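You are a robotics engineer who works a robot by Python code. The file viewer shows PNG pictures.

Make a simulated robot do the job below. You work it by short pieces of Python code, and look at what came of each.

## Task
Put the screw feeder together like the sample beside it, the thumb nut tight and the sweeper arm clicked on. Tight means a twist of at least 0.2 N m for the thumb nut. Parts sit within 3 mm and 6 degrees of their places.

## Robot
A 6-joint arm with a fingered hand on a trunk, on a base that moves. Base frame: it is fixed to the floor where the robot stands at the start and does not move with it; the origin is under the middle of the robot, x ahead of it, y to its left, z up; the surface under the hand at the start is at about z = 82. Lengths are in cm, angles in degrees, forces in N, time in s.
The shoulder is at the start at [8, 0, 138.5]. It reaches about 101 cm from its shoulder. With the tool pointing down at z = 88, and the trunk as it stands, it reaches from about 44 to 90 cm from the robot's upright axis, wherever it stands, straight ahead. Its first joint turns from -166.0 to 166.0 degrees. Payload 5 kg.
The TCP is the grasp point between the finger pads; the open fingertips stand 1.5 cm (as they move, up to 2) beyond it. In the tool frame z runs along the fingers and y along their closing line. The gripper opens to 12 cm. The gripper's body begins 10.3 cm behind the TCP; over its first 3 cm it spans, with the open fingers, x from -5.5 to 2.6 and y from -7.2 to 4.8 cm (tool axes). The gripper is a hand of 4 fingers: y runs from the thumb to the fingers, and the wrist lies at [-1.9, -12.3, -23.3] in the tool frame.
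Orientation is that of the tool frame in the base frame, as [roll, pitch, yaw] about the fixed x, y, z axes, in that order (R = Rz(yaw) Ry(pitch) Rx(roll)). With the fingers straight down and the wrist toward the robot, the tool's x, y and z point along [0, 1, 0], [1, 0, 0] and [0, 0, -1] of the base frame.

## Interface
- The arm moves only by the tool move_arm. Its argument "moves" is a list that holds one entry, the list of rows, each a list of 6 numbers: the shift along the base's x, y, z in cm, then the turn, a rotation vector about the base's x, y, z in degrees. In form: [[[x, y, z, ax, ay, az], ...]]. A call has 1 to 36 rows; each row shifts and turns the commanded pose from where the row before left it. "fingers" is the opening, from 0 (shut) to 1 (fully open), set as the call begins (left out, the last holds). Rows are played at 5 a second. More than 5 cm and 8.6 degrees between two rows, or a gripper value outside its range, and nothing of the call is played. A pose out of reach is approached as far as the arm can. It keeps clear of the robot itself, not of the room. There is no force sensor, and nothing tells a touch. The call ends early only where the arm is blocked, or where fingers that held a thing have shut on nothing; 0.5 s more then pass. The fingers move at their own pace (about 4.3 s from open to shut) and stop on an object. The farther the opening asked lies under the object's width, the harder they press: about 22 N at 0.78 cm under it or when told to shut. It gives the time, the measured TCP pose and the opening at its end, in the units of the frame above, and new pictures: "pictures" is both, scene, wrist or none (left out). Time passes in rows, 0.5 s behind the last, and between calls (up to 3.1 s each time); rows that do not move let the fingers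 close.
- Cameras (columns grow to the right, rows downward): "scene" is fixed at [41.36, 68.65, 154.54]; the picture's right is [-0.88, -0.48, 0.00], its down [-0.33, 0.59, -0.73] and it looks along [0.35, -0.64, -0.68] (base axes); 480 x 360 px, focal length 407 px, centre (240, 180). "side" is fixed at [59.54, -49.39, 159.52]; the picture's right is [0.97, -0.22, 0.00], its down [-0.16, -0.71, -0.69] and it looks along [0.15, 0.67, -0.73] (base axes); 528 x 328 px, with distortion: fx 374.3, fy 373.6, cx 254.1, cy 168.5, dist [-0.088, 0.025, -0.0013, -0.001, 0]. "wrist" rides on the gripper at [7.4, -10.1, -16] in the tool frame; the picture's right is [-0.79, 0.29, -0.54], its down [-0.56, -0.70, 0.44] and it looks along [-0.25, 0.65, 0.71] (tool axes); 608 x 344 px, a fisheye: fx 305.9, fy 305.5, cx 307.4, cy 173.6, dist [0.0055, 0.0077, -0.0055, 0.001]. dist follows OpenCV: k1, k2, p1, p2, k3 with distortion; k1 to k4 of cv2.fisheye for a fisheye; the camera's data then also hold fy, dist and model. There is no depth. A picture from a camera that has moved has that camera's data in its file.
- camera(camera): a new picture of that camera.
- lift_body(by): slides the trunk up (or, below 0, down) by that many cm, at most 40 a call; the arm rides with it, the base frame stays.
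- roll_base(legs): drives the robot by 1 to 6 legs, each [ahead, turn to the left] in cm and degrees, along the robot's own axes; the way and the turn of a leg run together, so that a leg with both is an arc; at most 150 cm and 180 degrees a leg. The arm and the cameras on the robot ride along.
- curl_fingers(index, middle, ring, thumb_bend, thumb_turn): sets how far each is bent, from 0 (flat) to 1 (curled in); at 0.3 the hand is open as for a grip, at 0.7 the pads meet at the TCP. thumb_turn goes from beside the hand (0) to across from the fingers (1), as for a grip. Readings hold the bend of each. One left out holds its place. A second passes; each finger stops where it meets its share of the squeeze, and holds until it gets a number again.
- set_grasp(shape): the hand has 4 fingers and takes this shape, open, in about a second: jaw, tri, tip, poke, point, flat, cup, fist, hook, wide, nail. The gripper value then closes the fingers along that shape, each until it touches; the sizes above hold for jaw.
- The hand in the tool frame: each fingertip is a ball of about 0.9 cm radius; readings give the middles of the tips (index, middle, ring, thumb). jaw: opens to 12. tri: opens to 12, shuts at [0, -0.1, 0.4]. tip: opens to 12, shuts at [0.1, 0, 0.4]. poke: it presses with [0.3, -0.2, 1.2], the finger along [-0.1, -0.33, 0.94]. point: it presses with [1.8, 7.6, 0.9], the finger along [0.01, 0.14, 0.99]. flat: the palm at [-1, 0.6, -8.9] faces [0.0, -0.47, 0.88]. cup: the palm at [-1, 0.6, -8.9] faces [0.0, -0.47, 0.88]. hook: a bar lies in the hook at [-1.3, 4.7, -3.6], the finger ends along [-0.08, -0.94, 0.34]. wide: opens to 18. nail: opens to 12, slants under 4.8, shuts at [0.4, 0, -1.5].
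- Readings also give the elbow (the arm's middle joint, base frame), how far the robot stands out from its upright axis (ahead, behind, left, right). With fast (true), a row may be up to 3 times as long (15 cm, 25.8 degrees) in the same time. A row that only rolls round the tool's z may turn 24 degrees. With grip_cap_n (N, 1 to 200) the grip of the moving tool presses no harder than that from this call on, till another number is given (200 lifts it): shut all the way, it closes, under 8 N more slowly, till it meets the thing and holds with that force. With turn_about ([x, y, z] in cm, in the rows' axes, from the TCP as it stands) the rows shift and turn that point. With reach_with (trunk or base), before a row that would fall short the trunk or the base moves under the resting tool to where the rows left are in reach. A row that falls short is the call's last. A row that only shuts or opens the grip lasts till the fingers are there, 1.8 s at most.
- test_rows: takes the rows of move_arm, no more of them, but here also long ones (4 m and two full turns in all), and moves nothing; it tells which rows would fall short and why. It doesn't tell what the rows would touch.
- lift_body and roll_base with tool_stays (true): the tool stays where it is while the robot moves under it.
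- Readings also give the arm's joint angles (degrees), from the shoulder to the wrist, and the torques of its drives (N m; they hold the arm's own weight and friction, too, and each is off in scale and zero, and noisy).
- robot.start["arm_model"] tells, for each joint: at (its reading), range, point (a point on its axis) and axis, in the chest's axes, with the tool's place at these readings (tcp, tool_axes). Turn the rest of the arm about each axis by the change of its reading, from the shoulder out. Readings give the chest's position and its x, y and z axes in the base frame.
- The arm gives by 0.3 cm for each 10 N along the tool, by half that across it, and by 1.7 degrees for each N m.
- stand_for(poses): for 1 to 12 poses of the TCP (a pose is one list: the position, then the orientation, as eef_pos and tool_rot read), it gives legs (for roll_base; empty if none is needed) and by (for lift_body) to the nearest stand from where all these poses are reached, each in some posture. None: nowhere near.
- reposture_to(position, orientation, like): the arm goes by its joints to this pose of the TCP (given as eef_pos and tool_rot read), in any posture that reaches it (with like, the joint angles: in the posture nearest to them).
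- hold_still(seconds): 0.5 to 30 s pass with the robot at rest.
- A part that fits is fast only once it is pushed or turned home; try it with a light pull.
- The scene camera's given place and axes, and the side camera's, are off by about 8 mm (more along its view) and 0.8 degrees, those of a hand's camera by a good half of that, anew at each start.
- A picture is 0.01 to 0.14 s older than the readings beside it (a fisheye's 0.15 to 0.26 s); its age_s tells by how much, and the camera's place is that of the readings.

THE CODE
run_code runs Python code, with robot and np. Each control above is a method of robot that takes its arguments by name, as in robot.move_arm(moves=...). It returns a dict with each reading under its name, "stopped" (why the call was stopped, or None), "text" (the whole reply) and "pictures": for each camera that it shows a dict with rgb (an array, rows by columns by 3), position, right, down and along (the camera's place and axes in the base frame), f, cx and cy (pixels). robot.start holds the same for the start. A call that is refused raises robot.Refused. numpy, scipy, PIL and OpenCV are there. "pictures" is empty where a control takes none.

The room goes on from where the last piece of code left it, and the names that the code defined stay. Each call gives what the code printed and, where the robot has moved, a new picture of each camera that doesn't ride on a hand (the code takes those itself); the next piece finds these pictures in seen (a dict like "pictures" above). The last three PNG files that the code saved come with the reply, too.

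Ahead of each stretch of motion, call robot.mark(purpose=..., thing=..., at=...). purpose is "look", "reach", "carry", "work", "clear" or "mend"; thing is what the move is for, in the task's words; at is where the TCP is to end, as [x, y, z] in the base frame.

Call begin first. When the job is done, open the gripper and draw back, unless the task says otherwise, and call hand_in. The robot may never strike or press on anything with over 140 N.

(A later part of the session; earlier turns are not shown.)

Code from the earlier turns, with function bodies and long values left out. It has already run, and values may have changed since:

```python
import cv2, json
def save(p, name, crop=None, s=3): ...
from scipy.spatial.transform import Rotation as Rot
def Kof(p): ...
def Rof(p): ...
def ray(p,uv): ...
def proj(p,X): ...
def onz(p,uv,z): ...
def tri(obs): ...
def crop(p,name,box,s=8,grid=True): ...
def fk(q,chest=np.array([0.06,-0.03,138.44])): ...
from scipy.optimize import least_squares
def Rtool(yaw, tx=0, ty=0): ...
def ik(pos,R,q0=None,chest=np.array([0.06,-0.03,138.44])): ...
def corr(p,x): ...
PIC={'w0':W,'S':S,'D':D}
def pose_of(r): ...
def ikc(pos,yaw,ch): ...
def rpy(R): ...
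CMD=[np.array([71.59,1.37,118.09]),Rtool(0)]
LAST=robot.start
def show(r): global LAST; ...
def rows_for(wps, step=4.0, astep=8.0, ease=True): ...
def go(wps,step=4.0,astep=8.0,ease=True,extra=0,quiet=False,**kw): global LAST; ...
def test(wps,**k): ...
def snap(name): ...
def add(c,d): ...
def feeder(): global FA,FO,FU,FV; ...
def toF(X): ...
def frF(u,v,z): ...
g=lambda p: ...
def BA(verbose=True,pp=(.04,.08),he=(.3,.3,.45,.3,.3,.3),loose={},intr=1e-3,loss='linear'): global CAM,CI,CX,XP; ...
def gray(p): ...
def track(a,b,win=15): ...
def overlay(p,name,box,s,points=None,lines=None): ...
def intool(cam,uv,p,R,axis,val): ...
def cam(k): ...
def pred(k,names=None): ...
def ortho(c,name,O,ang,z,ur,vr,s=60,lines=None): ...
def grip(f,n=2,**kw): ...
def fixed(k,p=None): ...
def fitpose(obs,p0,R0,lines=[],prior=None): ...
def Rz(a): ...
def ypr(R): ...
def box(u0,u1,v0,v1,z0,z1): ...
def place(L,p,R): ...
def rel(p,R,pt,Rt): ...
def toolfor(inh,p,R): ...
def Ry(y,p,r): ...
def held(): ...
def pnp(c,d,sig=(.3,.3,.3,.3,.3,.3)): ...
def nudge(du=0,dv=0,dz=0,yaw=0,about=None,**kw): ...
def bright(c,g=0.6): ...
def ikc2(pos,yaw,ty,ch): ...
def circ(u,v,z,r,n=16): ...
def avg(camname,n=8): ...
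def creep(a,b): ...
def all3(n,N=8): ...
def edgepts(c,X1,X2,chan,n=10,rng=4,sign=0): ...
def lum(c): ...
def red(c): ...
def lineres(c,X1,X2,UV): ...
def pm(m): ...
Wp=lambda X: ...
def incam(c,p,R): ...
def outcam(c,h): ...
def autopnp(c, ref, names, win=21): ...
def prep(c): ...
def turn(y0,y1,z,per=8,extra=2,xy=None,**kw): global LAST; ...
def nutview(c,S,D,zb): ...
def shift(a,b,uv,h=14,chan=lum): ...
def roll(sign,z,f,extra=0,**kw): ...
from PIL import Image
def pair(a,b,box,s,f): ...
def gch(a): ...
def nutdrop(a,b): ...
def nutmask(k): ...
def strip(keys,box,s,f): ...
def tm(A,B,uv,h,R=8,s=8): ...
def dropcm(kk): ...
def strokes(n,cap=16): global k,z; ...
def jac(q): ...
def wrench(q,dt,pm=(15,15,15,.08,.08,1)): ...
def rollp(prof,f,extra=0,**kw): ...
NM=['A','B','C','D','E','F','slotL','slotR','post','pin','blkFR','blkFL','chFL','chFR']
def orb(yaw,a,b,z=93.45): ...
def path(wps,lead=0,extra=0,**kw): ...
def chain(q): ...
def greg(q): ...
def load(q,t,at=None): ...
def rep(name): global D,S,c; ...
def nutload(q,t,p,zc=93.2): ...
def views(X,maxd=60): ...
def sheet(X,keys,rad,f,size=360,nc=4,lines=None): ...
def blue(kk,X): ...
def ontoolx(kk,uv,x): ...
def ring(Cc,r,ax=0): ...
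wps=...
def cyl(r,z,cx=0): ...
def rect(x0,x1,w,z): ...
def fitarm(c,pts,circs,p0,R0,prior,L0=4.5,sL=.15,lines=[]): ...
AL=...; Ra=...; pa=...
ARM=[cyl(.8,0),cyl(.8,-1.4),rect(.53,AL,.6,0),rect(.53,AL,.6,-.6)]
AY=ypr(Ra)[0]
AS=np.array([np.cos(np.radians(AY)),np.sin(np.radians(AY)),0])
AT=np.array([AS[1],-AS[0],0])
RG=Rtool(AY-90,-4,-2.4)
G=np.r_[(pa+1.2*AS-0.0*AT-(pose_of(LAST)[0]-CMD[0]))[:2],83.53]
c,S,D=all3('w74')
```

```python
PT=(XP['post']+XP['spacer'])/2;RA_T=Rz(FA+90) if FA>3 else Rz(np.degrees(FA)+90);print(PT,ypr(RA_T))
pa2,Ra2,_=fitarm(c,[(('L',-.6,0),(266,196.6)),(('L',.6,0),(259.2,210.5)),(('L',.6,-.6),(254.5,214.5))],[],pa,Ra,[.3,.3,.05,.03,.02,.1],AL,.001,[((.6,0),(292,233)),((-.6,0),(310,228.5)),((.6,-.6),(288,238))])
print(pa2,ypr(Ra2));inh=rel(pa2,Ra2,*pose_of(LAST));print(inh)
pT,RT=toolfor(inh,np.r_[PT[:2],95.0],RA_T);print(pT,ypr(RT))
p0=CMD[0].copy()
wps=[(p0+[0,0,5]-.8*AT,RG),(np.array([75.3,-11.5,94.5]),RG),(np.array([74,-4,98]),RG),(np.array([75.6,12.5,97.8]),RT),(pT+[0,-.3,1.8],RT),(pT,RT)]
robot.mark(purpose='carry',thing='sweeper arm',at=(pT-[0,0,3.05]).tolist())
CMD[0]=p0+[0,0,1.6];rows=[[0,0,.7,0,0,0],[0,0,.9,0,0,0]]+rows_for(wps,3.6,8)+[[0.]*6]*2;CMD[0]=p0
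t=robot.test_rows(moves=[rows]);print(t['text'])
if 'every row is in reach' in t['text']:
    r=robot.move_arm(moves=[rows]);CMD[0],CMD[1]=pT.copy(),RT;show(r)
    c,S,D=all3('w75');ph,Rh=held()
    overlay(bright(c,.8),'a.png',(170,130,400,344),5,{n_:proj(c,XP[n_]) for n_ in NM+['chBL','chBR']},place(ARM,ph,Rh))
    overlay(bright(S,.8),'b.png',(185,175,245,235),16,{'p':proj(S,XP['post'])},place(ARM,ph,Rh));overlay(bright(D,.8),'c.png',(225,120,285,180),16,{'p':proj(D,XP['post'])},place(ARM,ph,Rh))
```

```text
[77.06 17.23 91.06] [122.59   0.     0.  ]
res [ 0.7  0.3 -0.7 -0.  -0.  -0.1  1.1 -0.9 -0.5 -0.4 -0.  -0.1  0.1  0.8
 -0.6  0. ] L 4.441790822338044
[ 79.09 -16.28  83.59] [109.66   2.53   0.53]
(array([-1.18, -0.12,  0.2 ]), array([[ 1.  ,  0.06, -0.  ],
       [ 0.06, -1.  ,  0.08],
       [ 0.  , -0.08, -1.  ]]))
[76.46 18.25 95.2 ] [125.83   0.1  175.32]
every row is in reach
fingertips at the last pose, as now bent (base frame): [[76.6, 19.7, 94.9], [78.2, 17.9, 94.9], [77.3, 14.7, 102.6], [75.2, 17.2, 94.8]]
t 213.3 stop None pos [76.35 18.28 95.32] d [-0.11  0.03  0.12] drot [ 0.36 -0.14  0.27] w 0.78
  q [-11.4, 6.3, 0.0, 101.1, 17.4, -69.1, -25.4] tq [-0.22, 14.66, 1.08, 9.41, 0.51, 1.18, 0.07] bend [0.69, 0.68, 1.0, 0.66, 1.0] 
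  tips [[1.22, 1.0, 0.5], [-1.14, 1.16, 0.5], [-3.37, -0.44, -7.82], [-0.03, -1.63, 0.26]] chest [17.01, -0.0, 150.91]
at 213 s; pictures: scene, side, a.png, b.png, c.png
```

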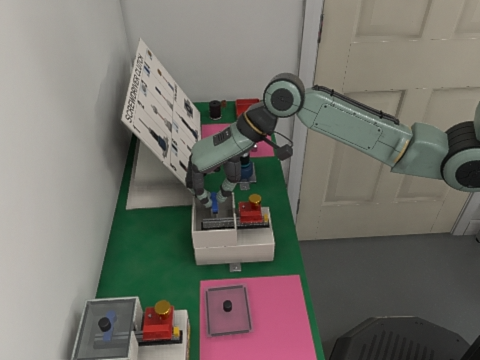

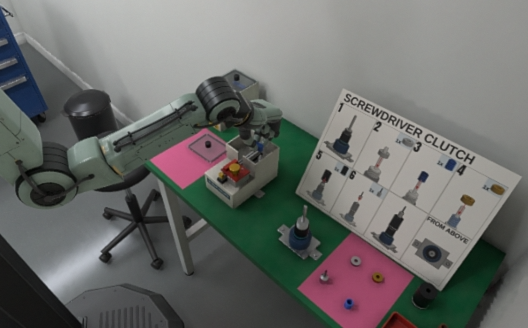

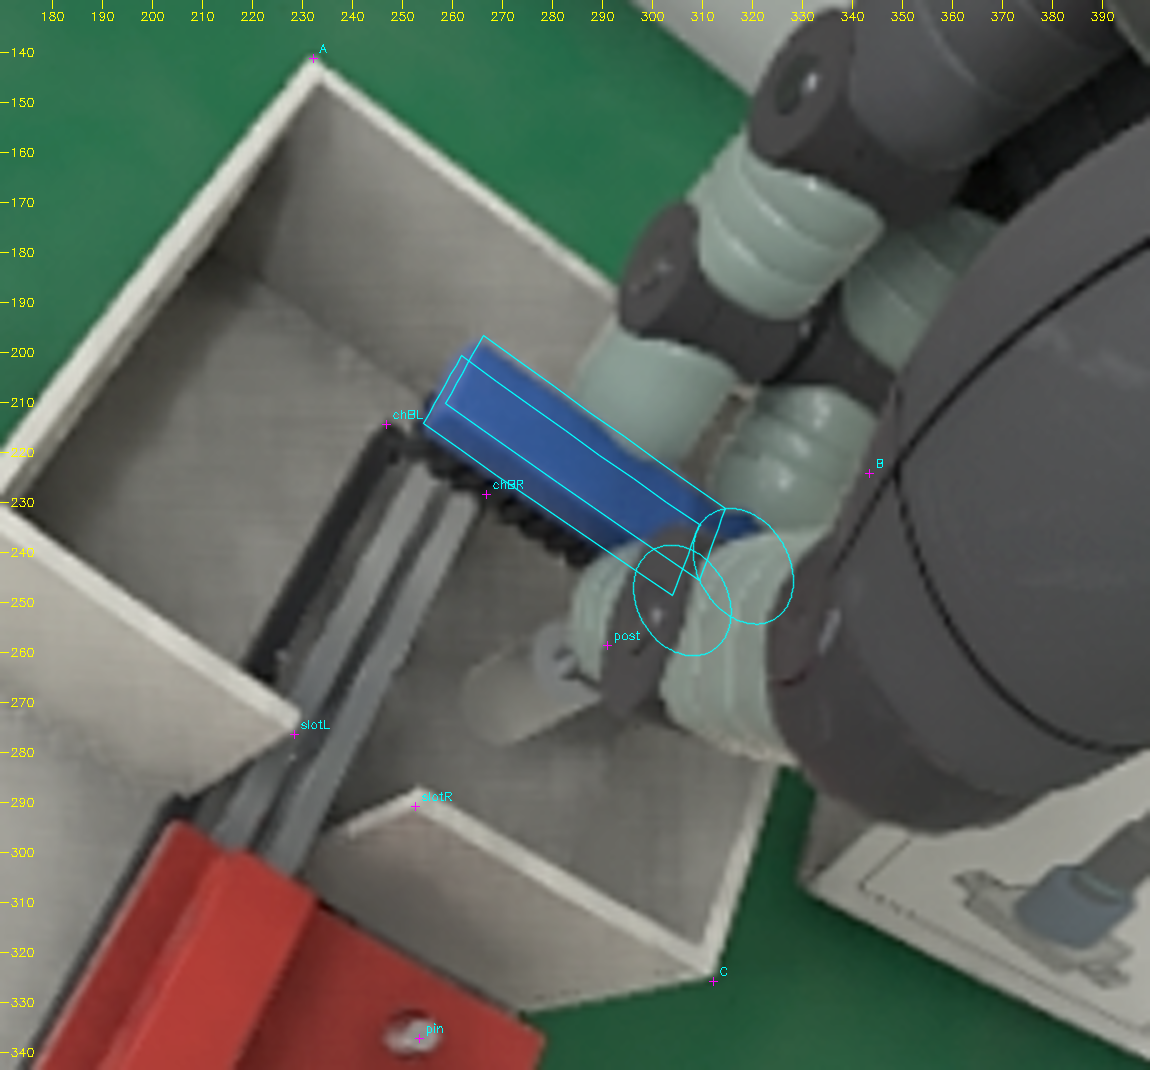

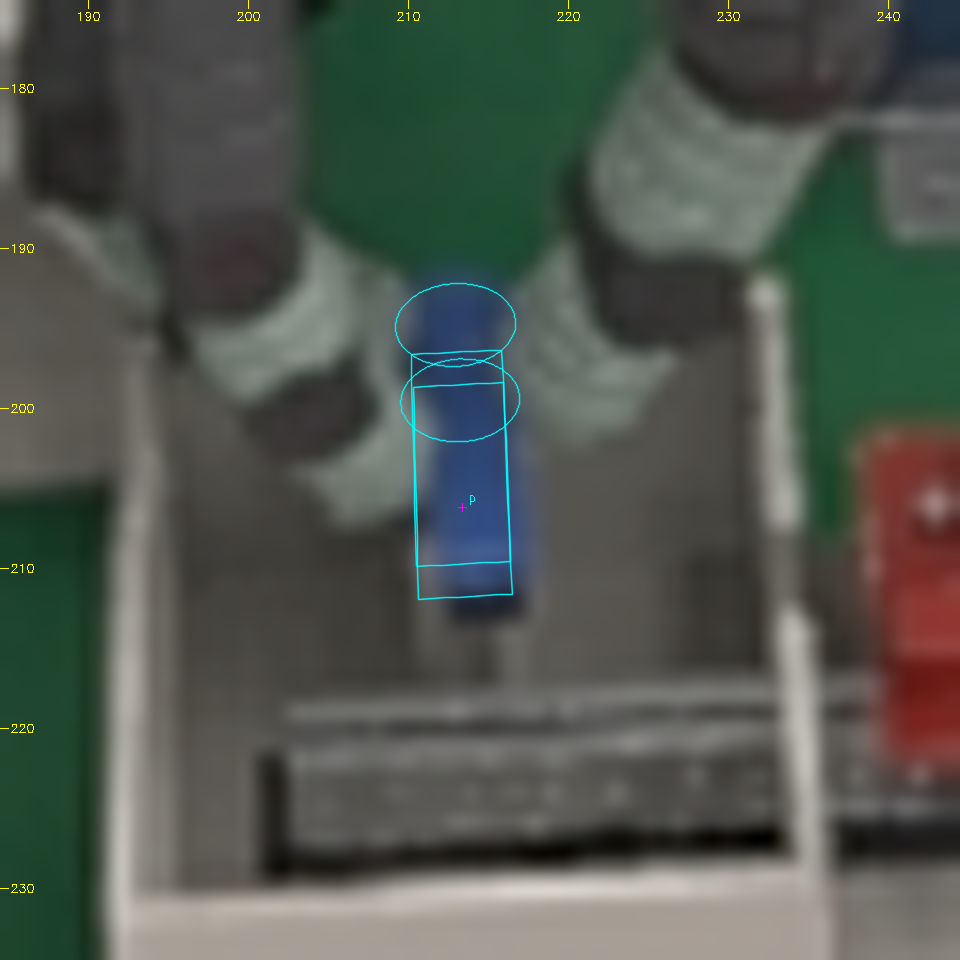

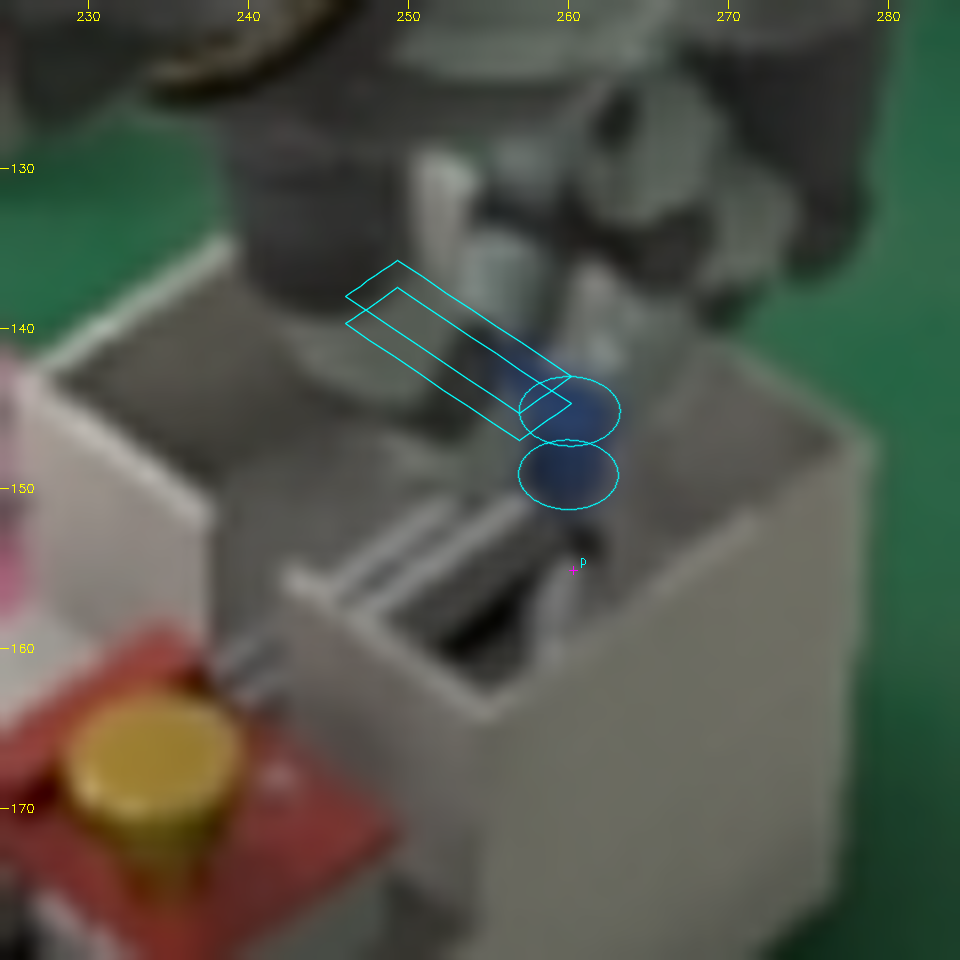

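```python
POST=[cyl(.7,90.55)+np.r_[PT[:2],0],cyl(.3,91.57)+np.r_[PT[:2],0],cyl(.7,88.1)+np.r_[PT[:2],0]]
HOP=[np.array([XP[n_] for n_ in ['slotL','D','A','B','C','slotR']])]
overlay(bright(cam('S'),.7),'b.png',(185,185,245,235),20,None,POST+HOP);overlay(bright(cam('D'),.7),'c.png',(222,128,282,173),20,None,POST+HOP)
crop(bright(c,.65),'a.png',(240,185,335,290),12)
```

```text
at 213 s; pictures: b.png, c.png, a.png
```

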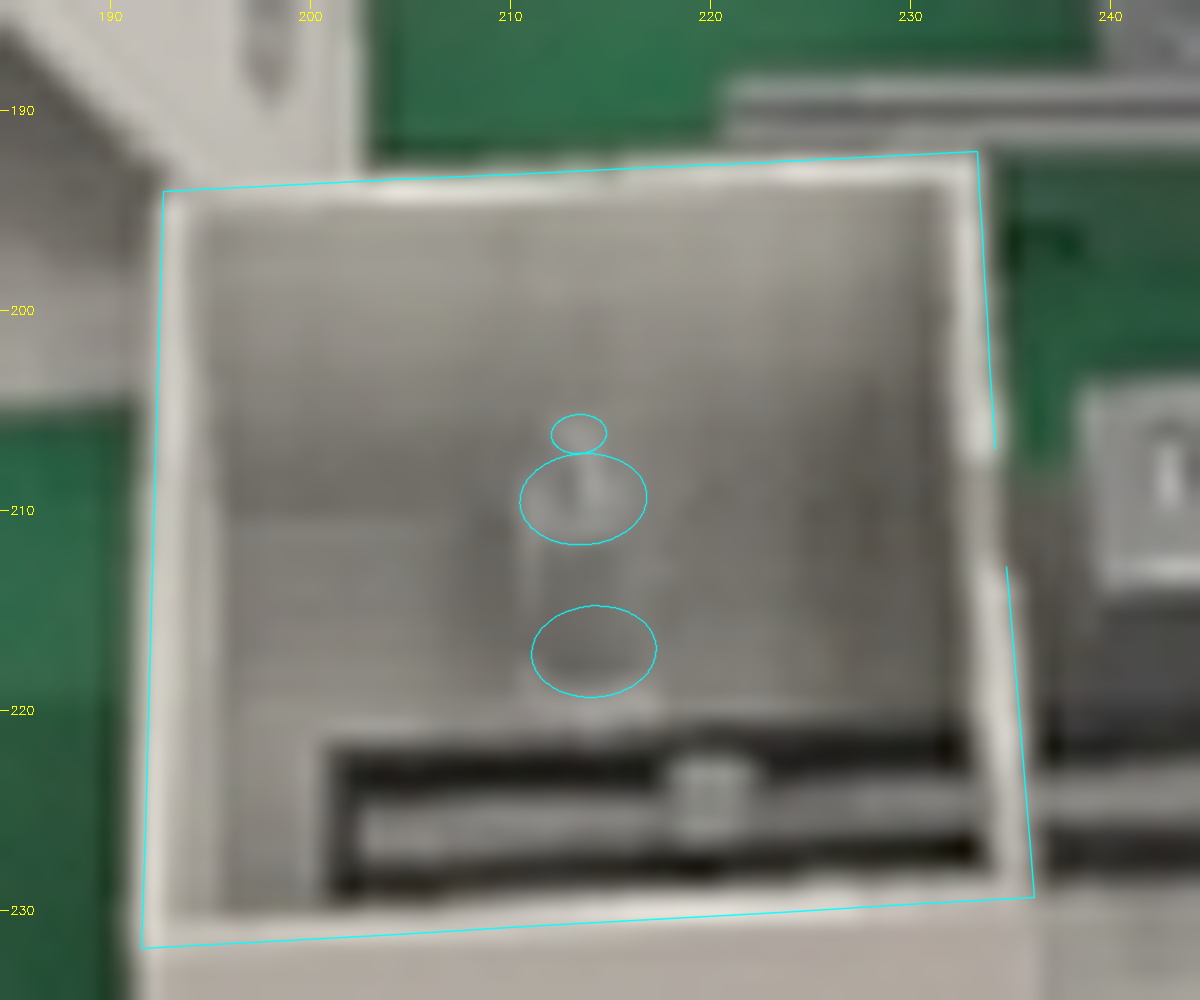

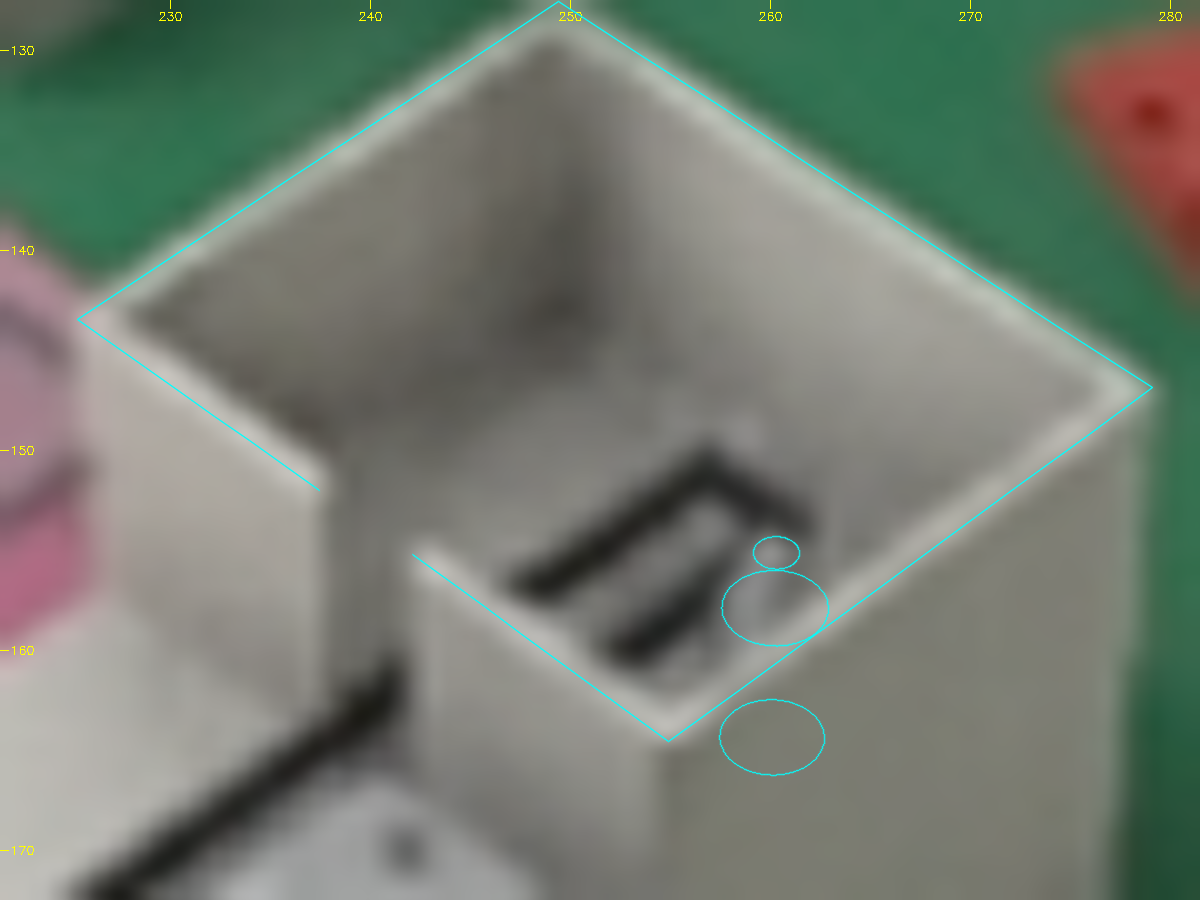

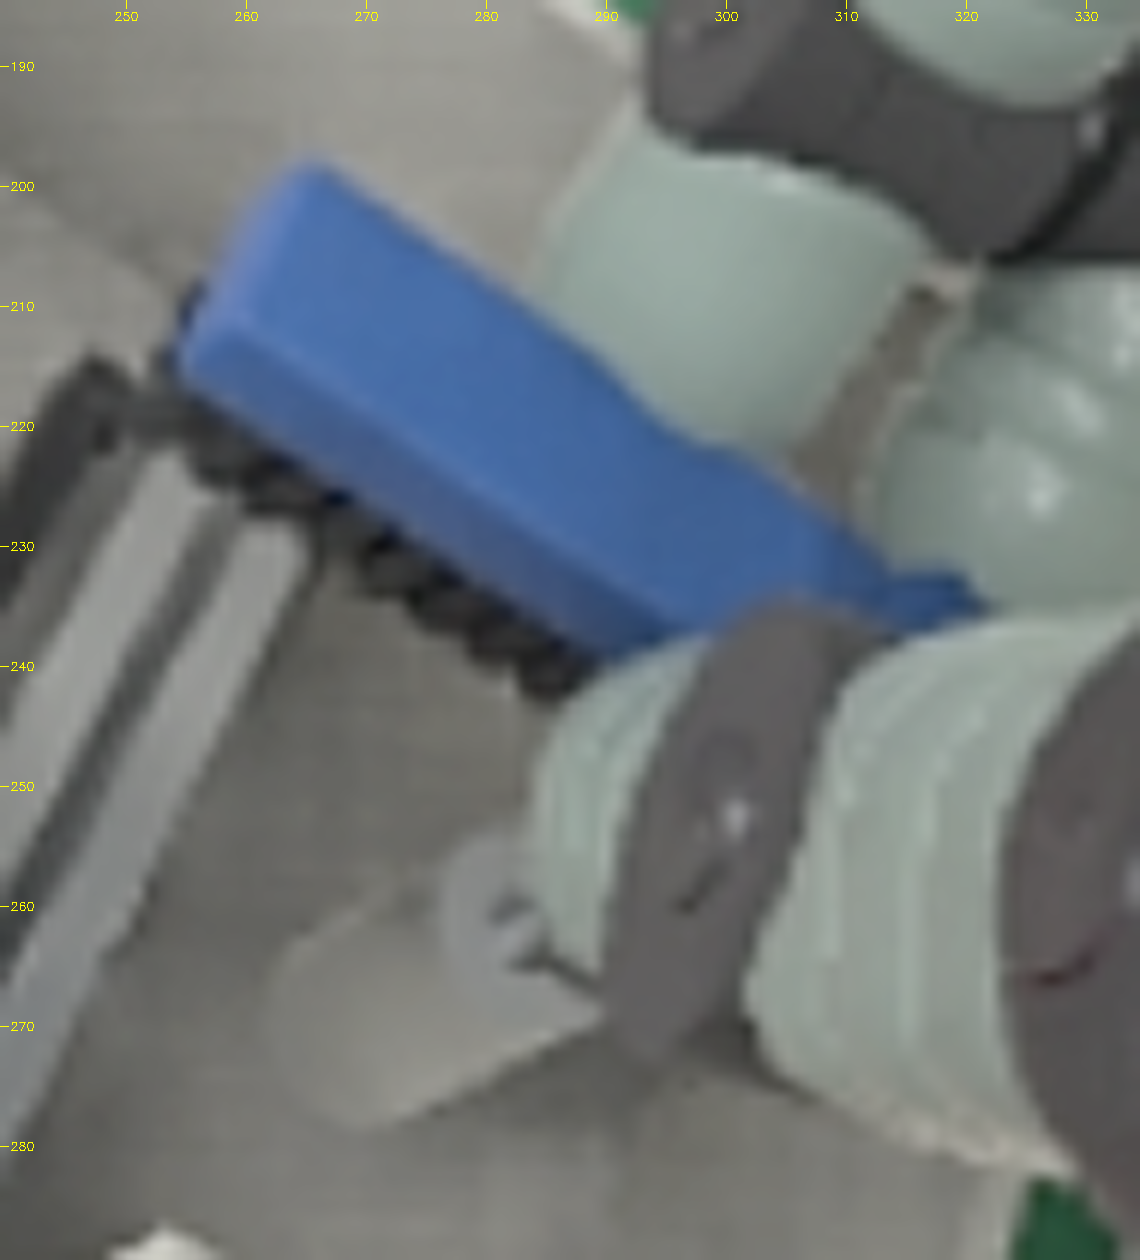

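```python
V=views(XP['post'],30);print(V)
sheet(XP['post']-[0,0,.6],[v[1] for v in V if v[2][0]<275][:12],1.8,'a.png')
crop(bright(S,.6),'b.png',(200,185,230,220),28);crop(bright(D,.6),'c.png',(245,133,275,165),28)
```

```text
[(np.float64(18.9), 'w64', [156, 187]), (np.float64(19.0), 'w60', [174, 198]), (np.float64(19.0), 'w65', [159, 189]), (np.float64(19.1), 'w57', [165, 187]), (np.float64(19.1), 'w62', [173, 191]), (np.float64(19.1), 'w63', [173, 192]), (np.float64(19.2), 'w53', [166, 186]), (np.float64(19.2), 'w55', [167, 189]), (np.float64(19.2), 'w59', [162, 186]), (np.float64(19.3), 'w47', [166, 189]), (np.float64(19.3), 'w51', [166, 189]), (np.float64(19.4), 'w43', [166, 188]), (np.float64(19.4), 'w49', [165, 190]), (np.float64(19.4), 'w70', [182, 189]), (np.float64(19.5), 'w34', [219, 118]), (np.float64(19.5), 'w42', [167, 191]), (np.float64(19.5), 'w45', [165, 192]), (np.float64(19.7), 'w12', [306, 171]), (np.float64(19.7), 'w33', [217, 123]), (np.float64(20.0), 'w68', [186, 176]), (np.float64(20.0), 'w69', [184, 174]), (np.float64(20.2), 'w32', [211, 130]), (np.float64(20.3), 'w11', [294, 175]), (np.float64(20.5), 'w31', [203, 141]), (np.float64(20.5), 'w7', [142, 331]), (np.float64(21.2), 'w71', [161, 212]), (np.float64(22.2), 'w10', [264, 189]), (np.float64(22.2), 'w67', [208, 134]), (np.float64(22.7), 'w75', [291, 259]), (np.float64(23.6), 'w3', [137, 243]), (np.float64(23.8), 'w61', [255, 129]), (np.float64(24.0), 'w2', [136, 238]), (np.float64(24.3), 'w66', [243, 117]), (np.float64(24.4), 'w9', [244, 198]), (np.float64(24.5), 'w8', [230, 206]), (np.float64(25.9), 'w35', [167, 174]), (np.float64(26.0), 'w52', [383, 271]), (np.float64(26.1), 'w56', [384, 273]), (np.float64(26.2), 'w50', [383, 270]), (np.float64(26.2), 'w54', [384, 272]), (np.float64(26.3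), 'w41', [307, 144]), (np.float64(26.3), 'w44', [381, 272]), (np.float64(26.3), 'w46', [381, 270]), (np.float64(26.3), 'w48', [380, 273]), (np.float64(26.3), 'w58', [382, 270]), (np.float64(26.5), 'w40', [383, 269]), (np.float64(26.6), 'w39', [381, 269]), (np.float64(27.2), 'w13', [251, 195]), (np.float64(27.4), 'w38', [372, 272])]
at 213 s; pictures: a.png, b.png, c.png
```

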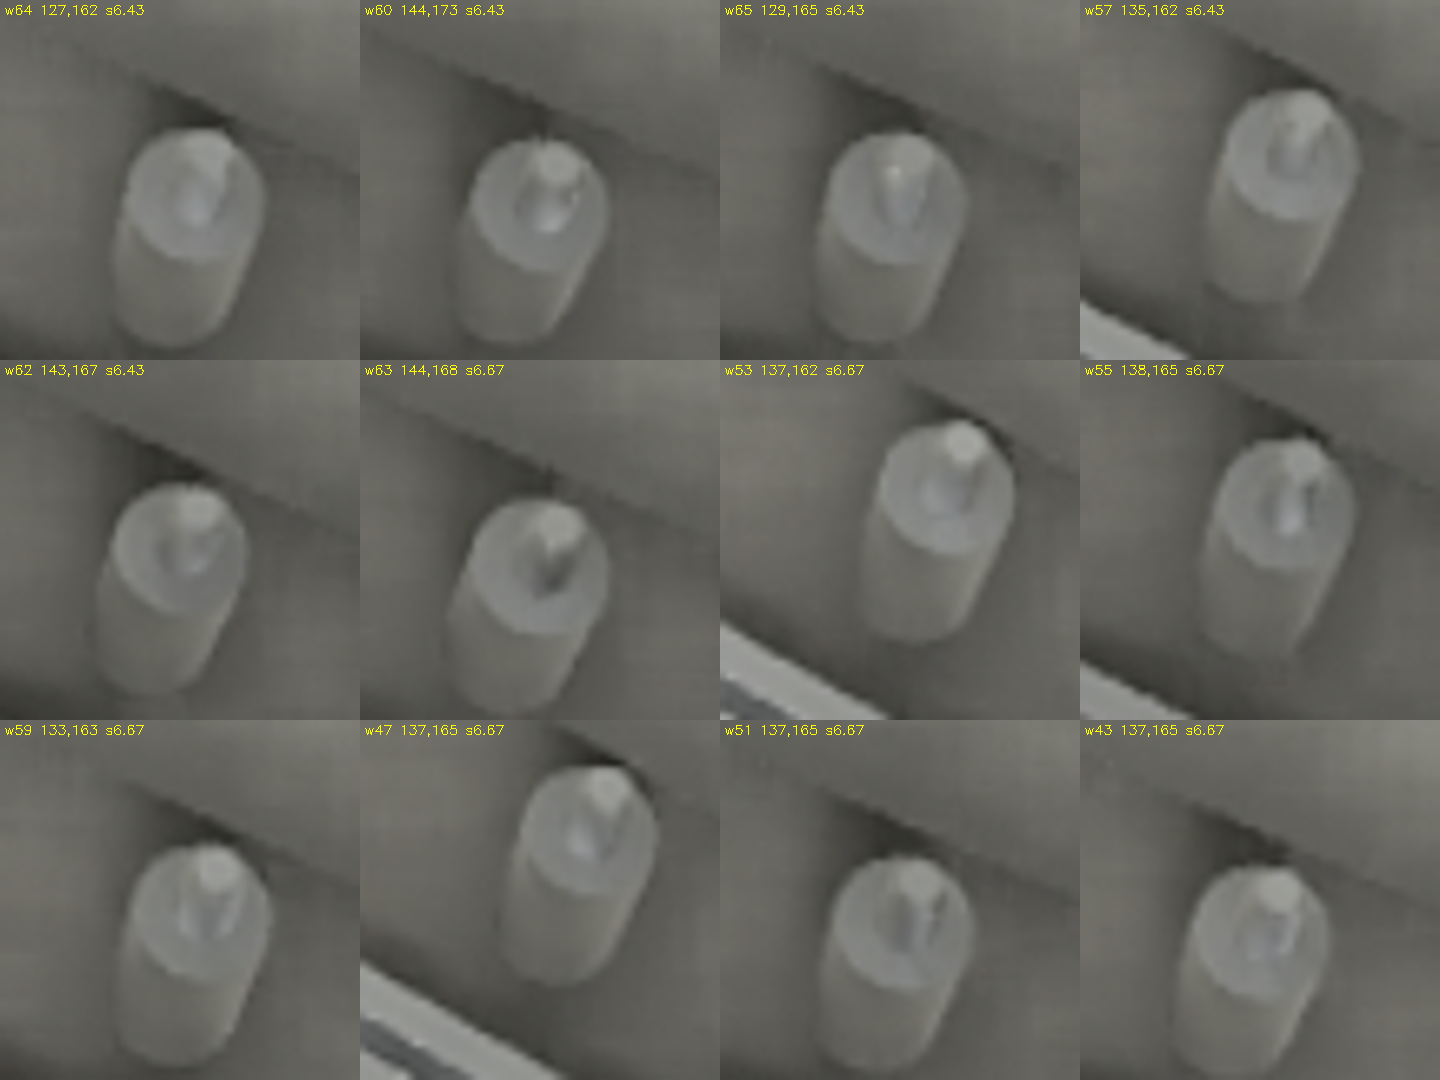

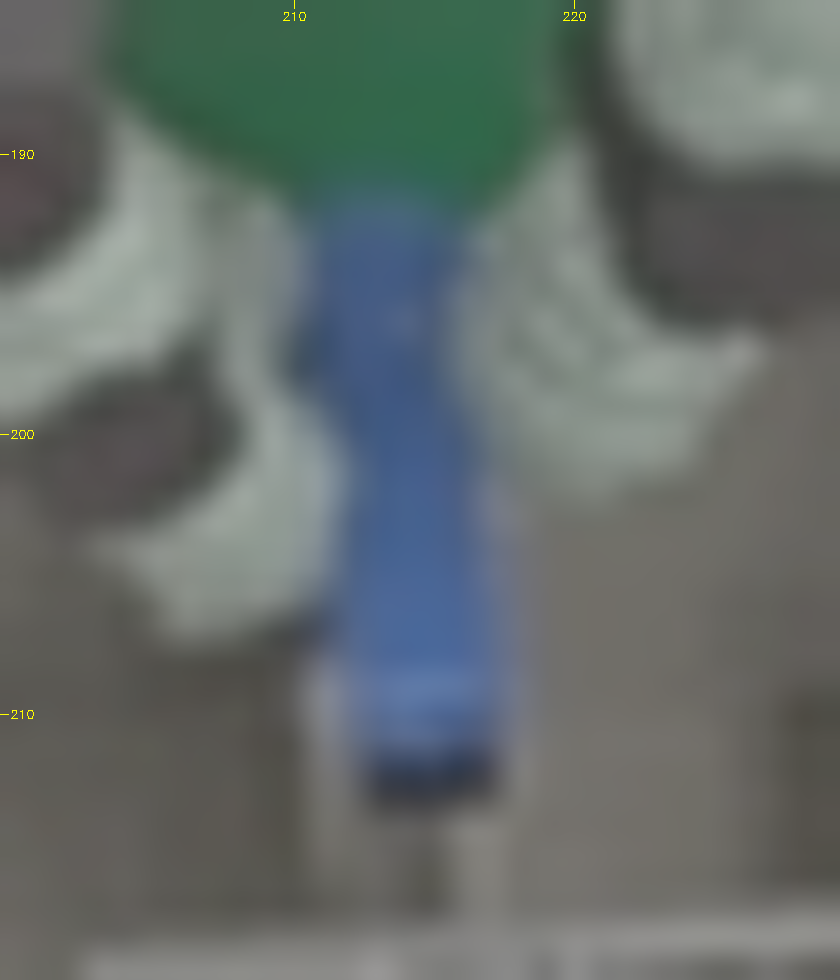

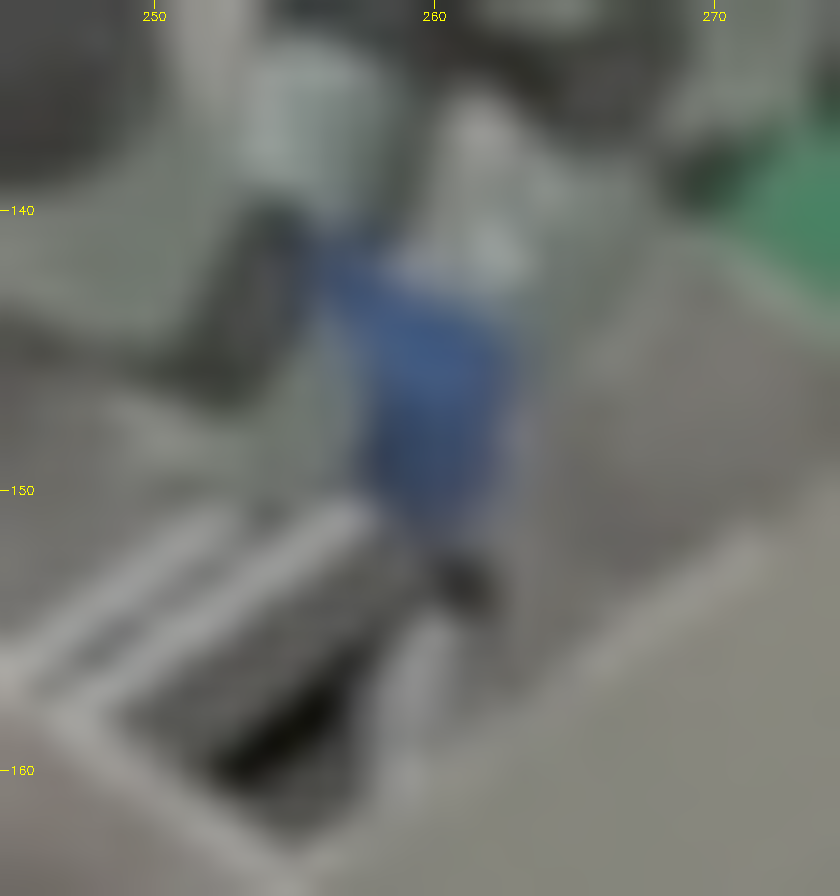

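```python
def zooms(c,names,f,h=9,s=20,nc=4):
    ims=[]
    for n_ in names:
        uv=proj(c,XP[n_]);u,v=int(round(uv[0])),int(round(uv[1]))
        im=np.array(Image.fromarray(np.clip(255*(c['rgb']/255.)**.8,0,255).astype(np.uint8)).crop((u-h,v-h,u+h,v+h)).resize((2*h*s,2*h*s),Image.BICUBIC))
        q=((uv-[u-h,v-h]+.5)*s).round().astype(int);cv2.drawMarker(im,tuple(int(t) for t in q),(255,0,255),cv2.MARKER_CROSS,40,1);cv2.putText(im,'%s %.1f %.1f'%(n_,*uv),(4,16),0,.55,(255,255,0),1);ims.append(im)
    o=Image.new('RGB',(2*h*s*nc,2*h*s*((len(ims)+nc-1)//nc)))
    for i,m in enumerate(ims): o.paste(Image.fromarray(m),(2*h*s*(i%nc),2*h*s*(i//nc)))
    o.save(f)
zooms(c,['A','D','slotL','slotR','C','chBL','pin','spacer'],'a.png')
```

```text
at 213 s; pictures: a.png
```

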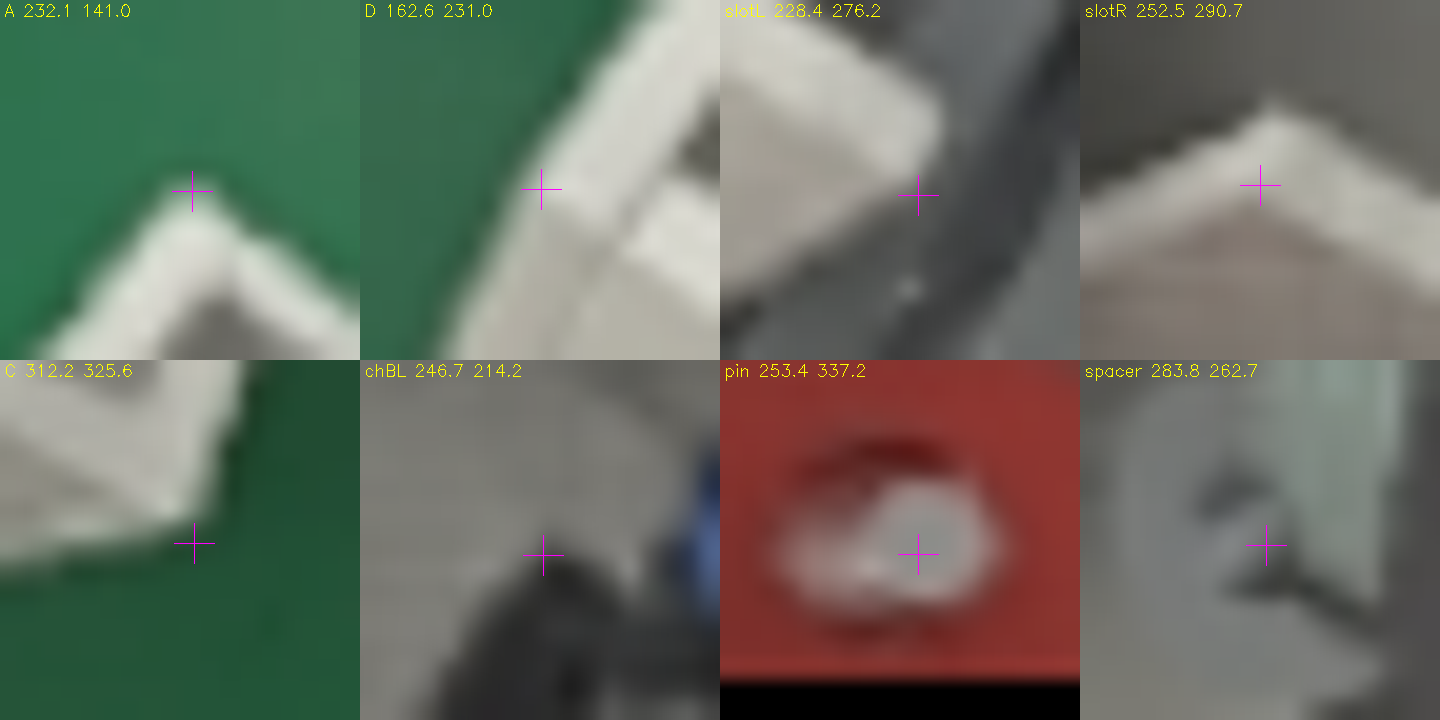

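```python
c2=pnp(c,{'A':(232.1,140.3),'D':(162.3,230.8),'slotL':(227.9,275.3),'slotR':(252.2,290.7),'C':(312.3,324.5),'chBL':(246.7,213.4),'pin':(253.9,336.6),'spacer':(283.4,262.1)},(.08,.08,.08,.15,.15,.15));CAM['w75']=c2
obs=[(c2,(AL,-.6,0),(265.7,197.0),.5),(c2,(AL,.6,0),(258.8,211.3),.5),(c2,(AL,.6,-.6),(254,215.3),.5),(c2,(.53,-.6,0),(313.6,232.2),1.),
 (S,(0,0,0),(213.3,193.7),.4),(S,(AL,0,0),(214.5,208.7),.4),(S,(AL,0,-.6),(214.6,211.2),.4),(S,(AL,0,-1.2),(214.9,213.4),.4),(D,(0,0,-1.4),(260.0,149.6),.4),(D,(0,0,0),(260.0,144.9),.4)]
p3,R3=fitpose(obs,ph,Rh,[(c2,(0,.6,0),(4,.6,0),(294,236),.5),(c2,(0,.6,-.6),(4,.6,-.6),(288.5,239.5),.5),(c2,(0,-.6,0),(4,-.6,0),(310,228.7),.5)],[.3,.3,.15,.04,.03,.1])
print(toF(p3),toF(p3+R3@[0,0,-1.4]),toF(PT),ypr(R3),toF(ph))
overlay(bright(c2,.7),'a.png',(240,185,335,290),10,None,place(ARM,p3,R3)+POST)
overlay(bright(S,.7),'b.png',(200,185,230,220),24,None,place(ARM,p3,R3)+POST[:1]);overlay(bright(D,.7),'c.png',(245,133,275,165),24,None,place(ARM,p3,R3)+POST[:2])
```

```text
pnp [ 0.01  0.01  0.01 -0.1   0.01  0.07] shift [ 0.01 -0.01 -0.01] rms 0.3129640421663151
res [ 0.37  0.62 -0.34  0.22  0.04  0.1   0.96 -0.33  0.68  1.84 -0.11  0.91
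  0.01 -0.13 -0.37 -0.47 -1.   -0.89 -0.53  1.03 -0.17 -0.8  -0.06 -0.33
 -0.33  0.4   0.28  0.59  0.18]
[ 4.27 -2.92 95.17] [ 4.27 -2.89 93.77] [ 4.48 -2.98 91.06] [123.9   -1.32   0.19] [ 4.41 -2.89 95.11]
at 213 s; pictures: a.png, b.png, c.png
```

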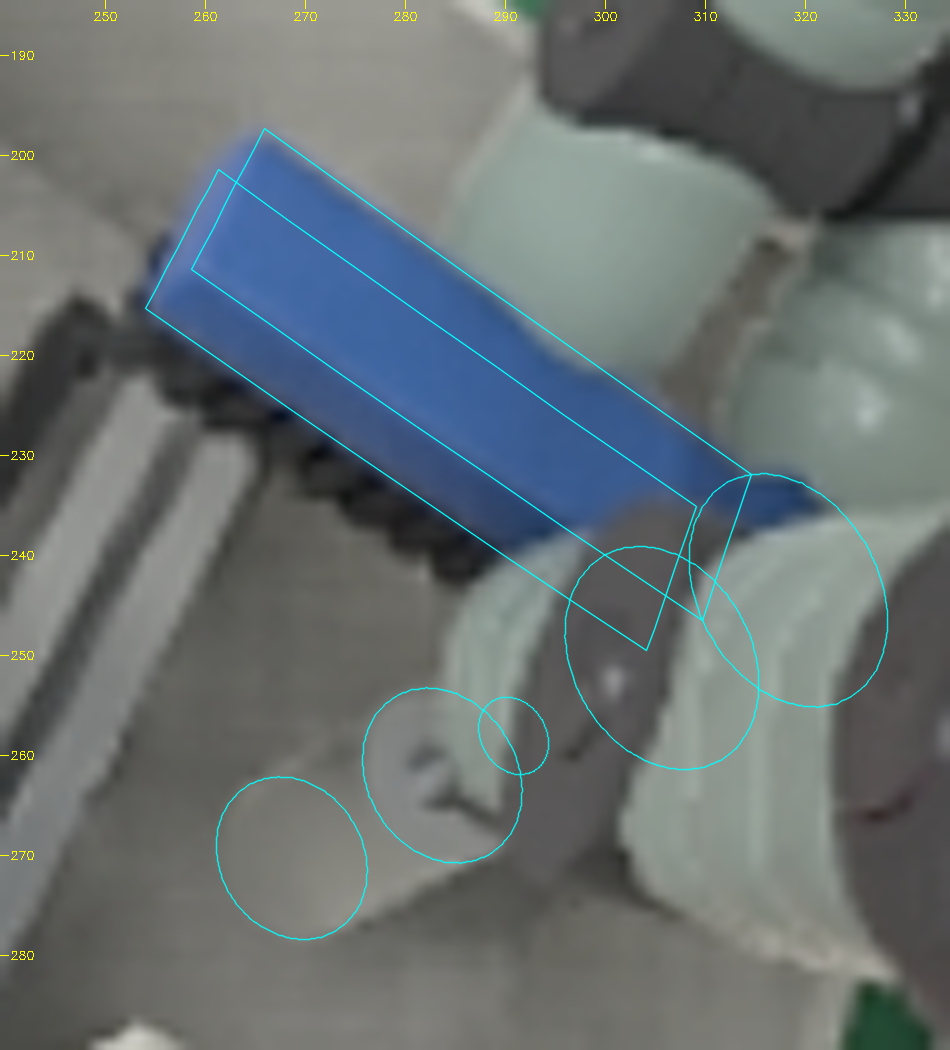

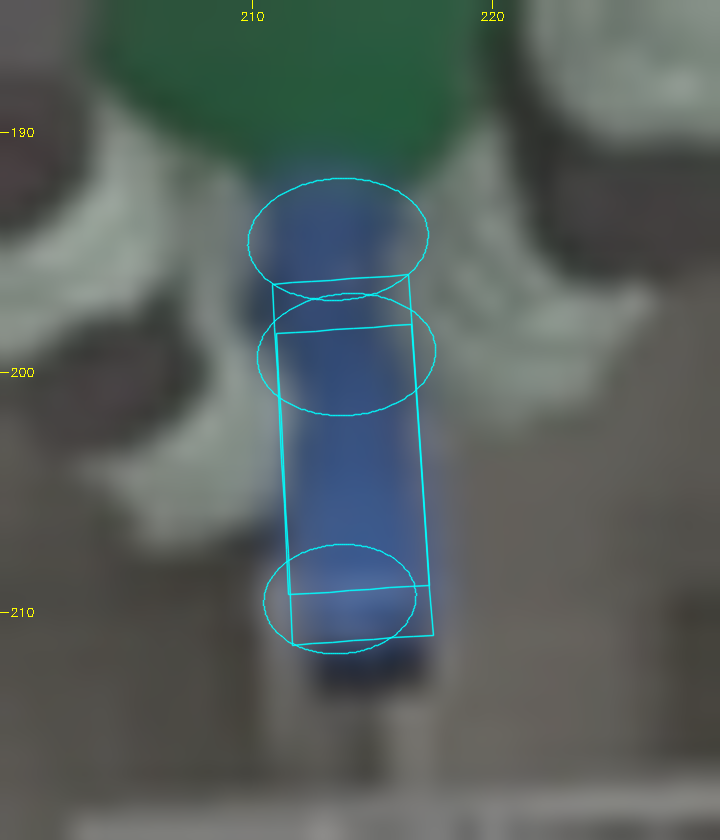

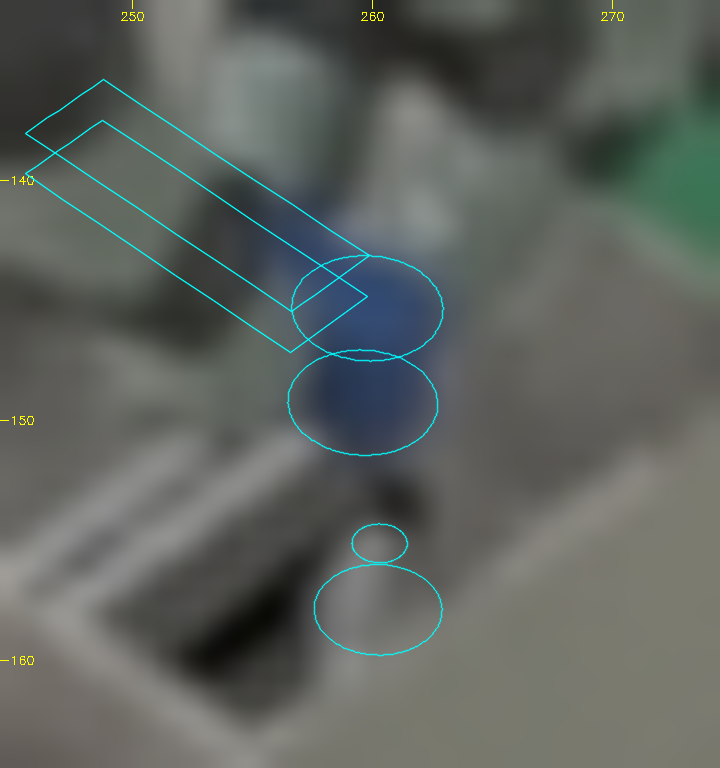

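```python
p3=p3+.03*FU-.04*FV;hA=incam(c2,p3,R3)
Q=Rot.from_rotvec(.85*Rot.from_matrix(RA_T@R3.T).as_rotvec()).as_matrix();hb=p3+R3@[0,0,-1.4]
tg=np.r_[PT[:2],91.85]+Q@(CMD[0]-hb)
r=go([(tg,Q@CMD[1])],step=.8,extra=2);FREE=r
c,S,D=all3('w76');c2=autopnp(c,CAM['w75'],['A','D','slotL','slotR','C','chBL'],13);CAM['w76']=c2
p3,R3=outcam(c2,hA);print(toF(p3),toF(p3+R3@[0,0,-1.4]),ypr(R3),'slip',tm(PIC['w75']['rgb'][...,2]*1.-PIC['w75']['rgb'][...,0],PIC['w76']['rgb'][...,2]*1.-PIC['w76']['rgb'][...,0],(266,209),14))
def armview():
    overlay(bright(c2,.7),'a.png',(220,165,360,305),7,None,place(ARM,p3,R3)+POST)
    overlay(bright(S,.7),'b.png',(188,180,240,230),18,None,place(ARM[::2],p3,R3));overlay(bright(D,.7),'c.png',(235,130,283,168),20,None,place(ARM[:2],p3,R3)+POST[:1])
armview()
```

```text
t 214.6 stop None pos [76.6  18.19 93.42] d [-0.05 -0.14  0.16] drot [-0.28 -0.07  0.39] w 0.78
  q [-12.4, 5.8, 0.0, 98.7, 15.3, -65.5, -24.7] tq [-1.04, 14.8, 0.6, 8.8, 0.38, 1.1, 0.06] bend [0.69, 0.68, 1.0, 0.66, 1.0] 
  tips [[1.22, 1.0, 0.5], [-1.14, 1.16, 0.5], [-3.37, -0.44, -7.82], [-0.03, -1.63, 0.26]] chest [17.0, -0.03, 150.91]
pnp [ 0.01 -0.07  0.02  0.09 -0.04  0.07] shift [0.03 0.06 0.03] rms 0.22053333051832016
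{'A': [0.0, -0.2], 'D': [0.2, -0.3], 'slotL': [0.3, 0.4], 'slotR': [-0.0, -0.0], 'C': [-0.2, 0.0], 'chBL': [-0.3, -0.1]}
[ 4.49 -3.06 93.3 ] [ 4.48 -3.06 91.9 ] [122.92   0.03   0.29] slip [0.38 0.12]
at 215 s; pictures: scene, side, a.png, b.png, c.png
```

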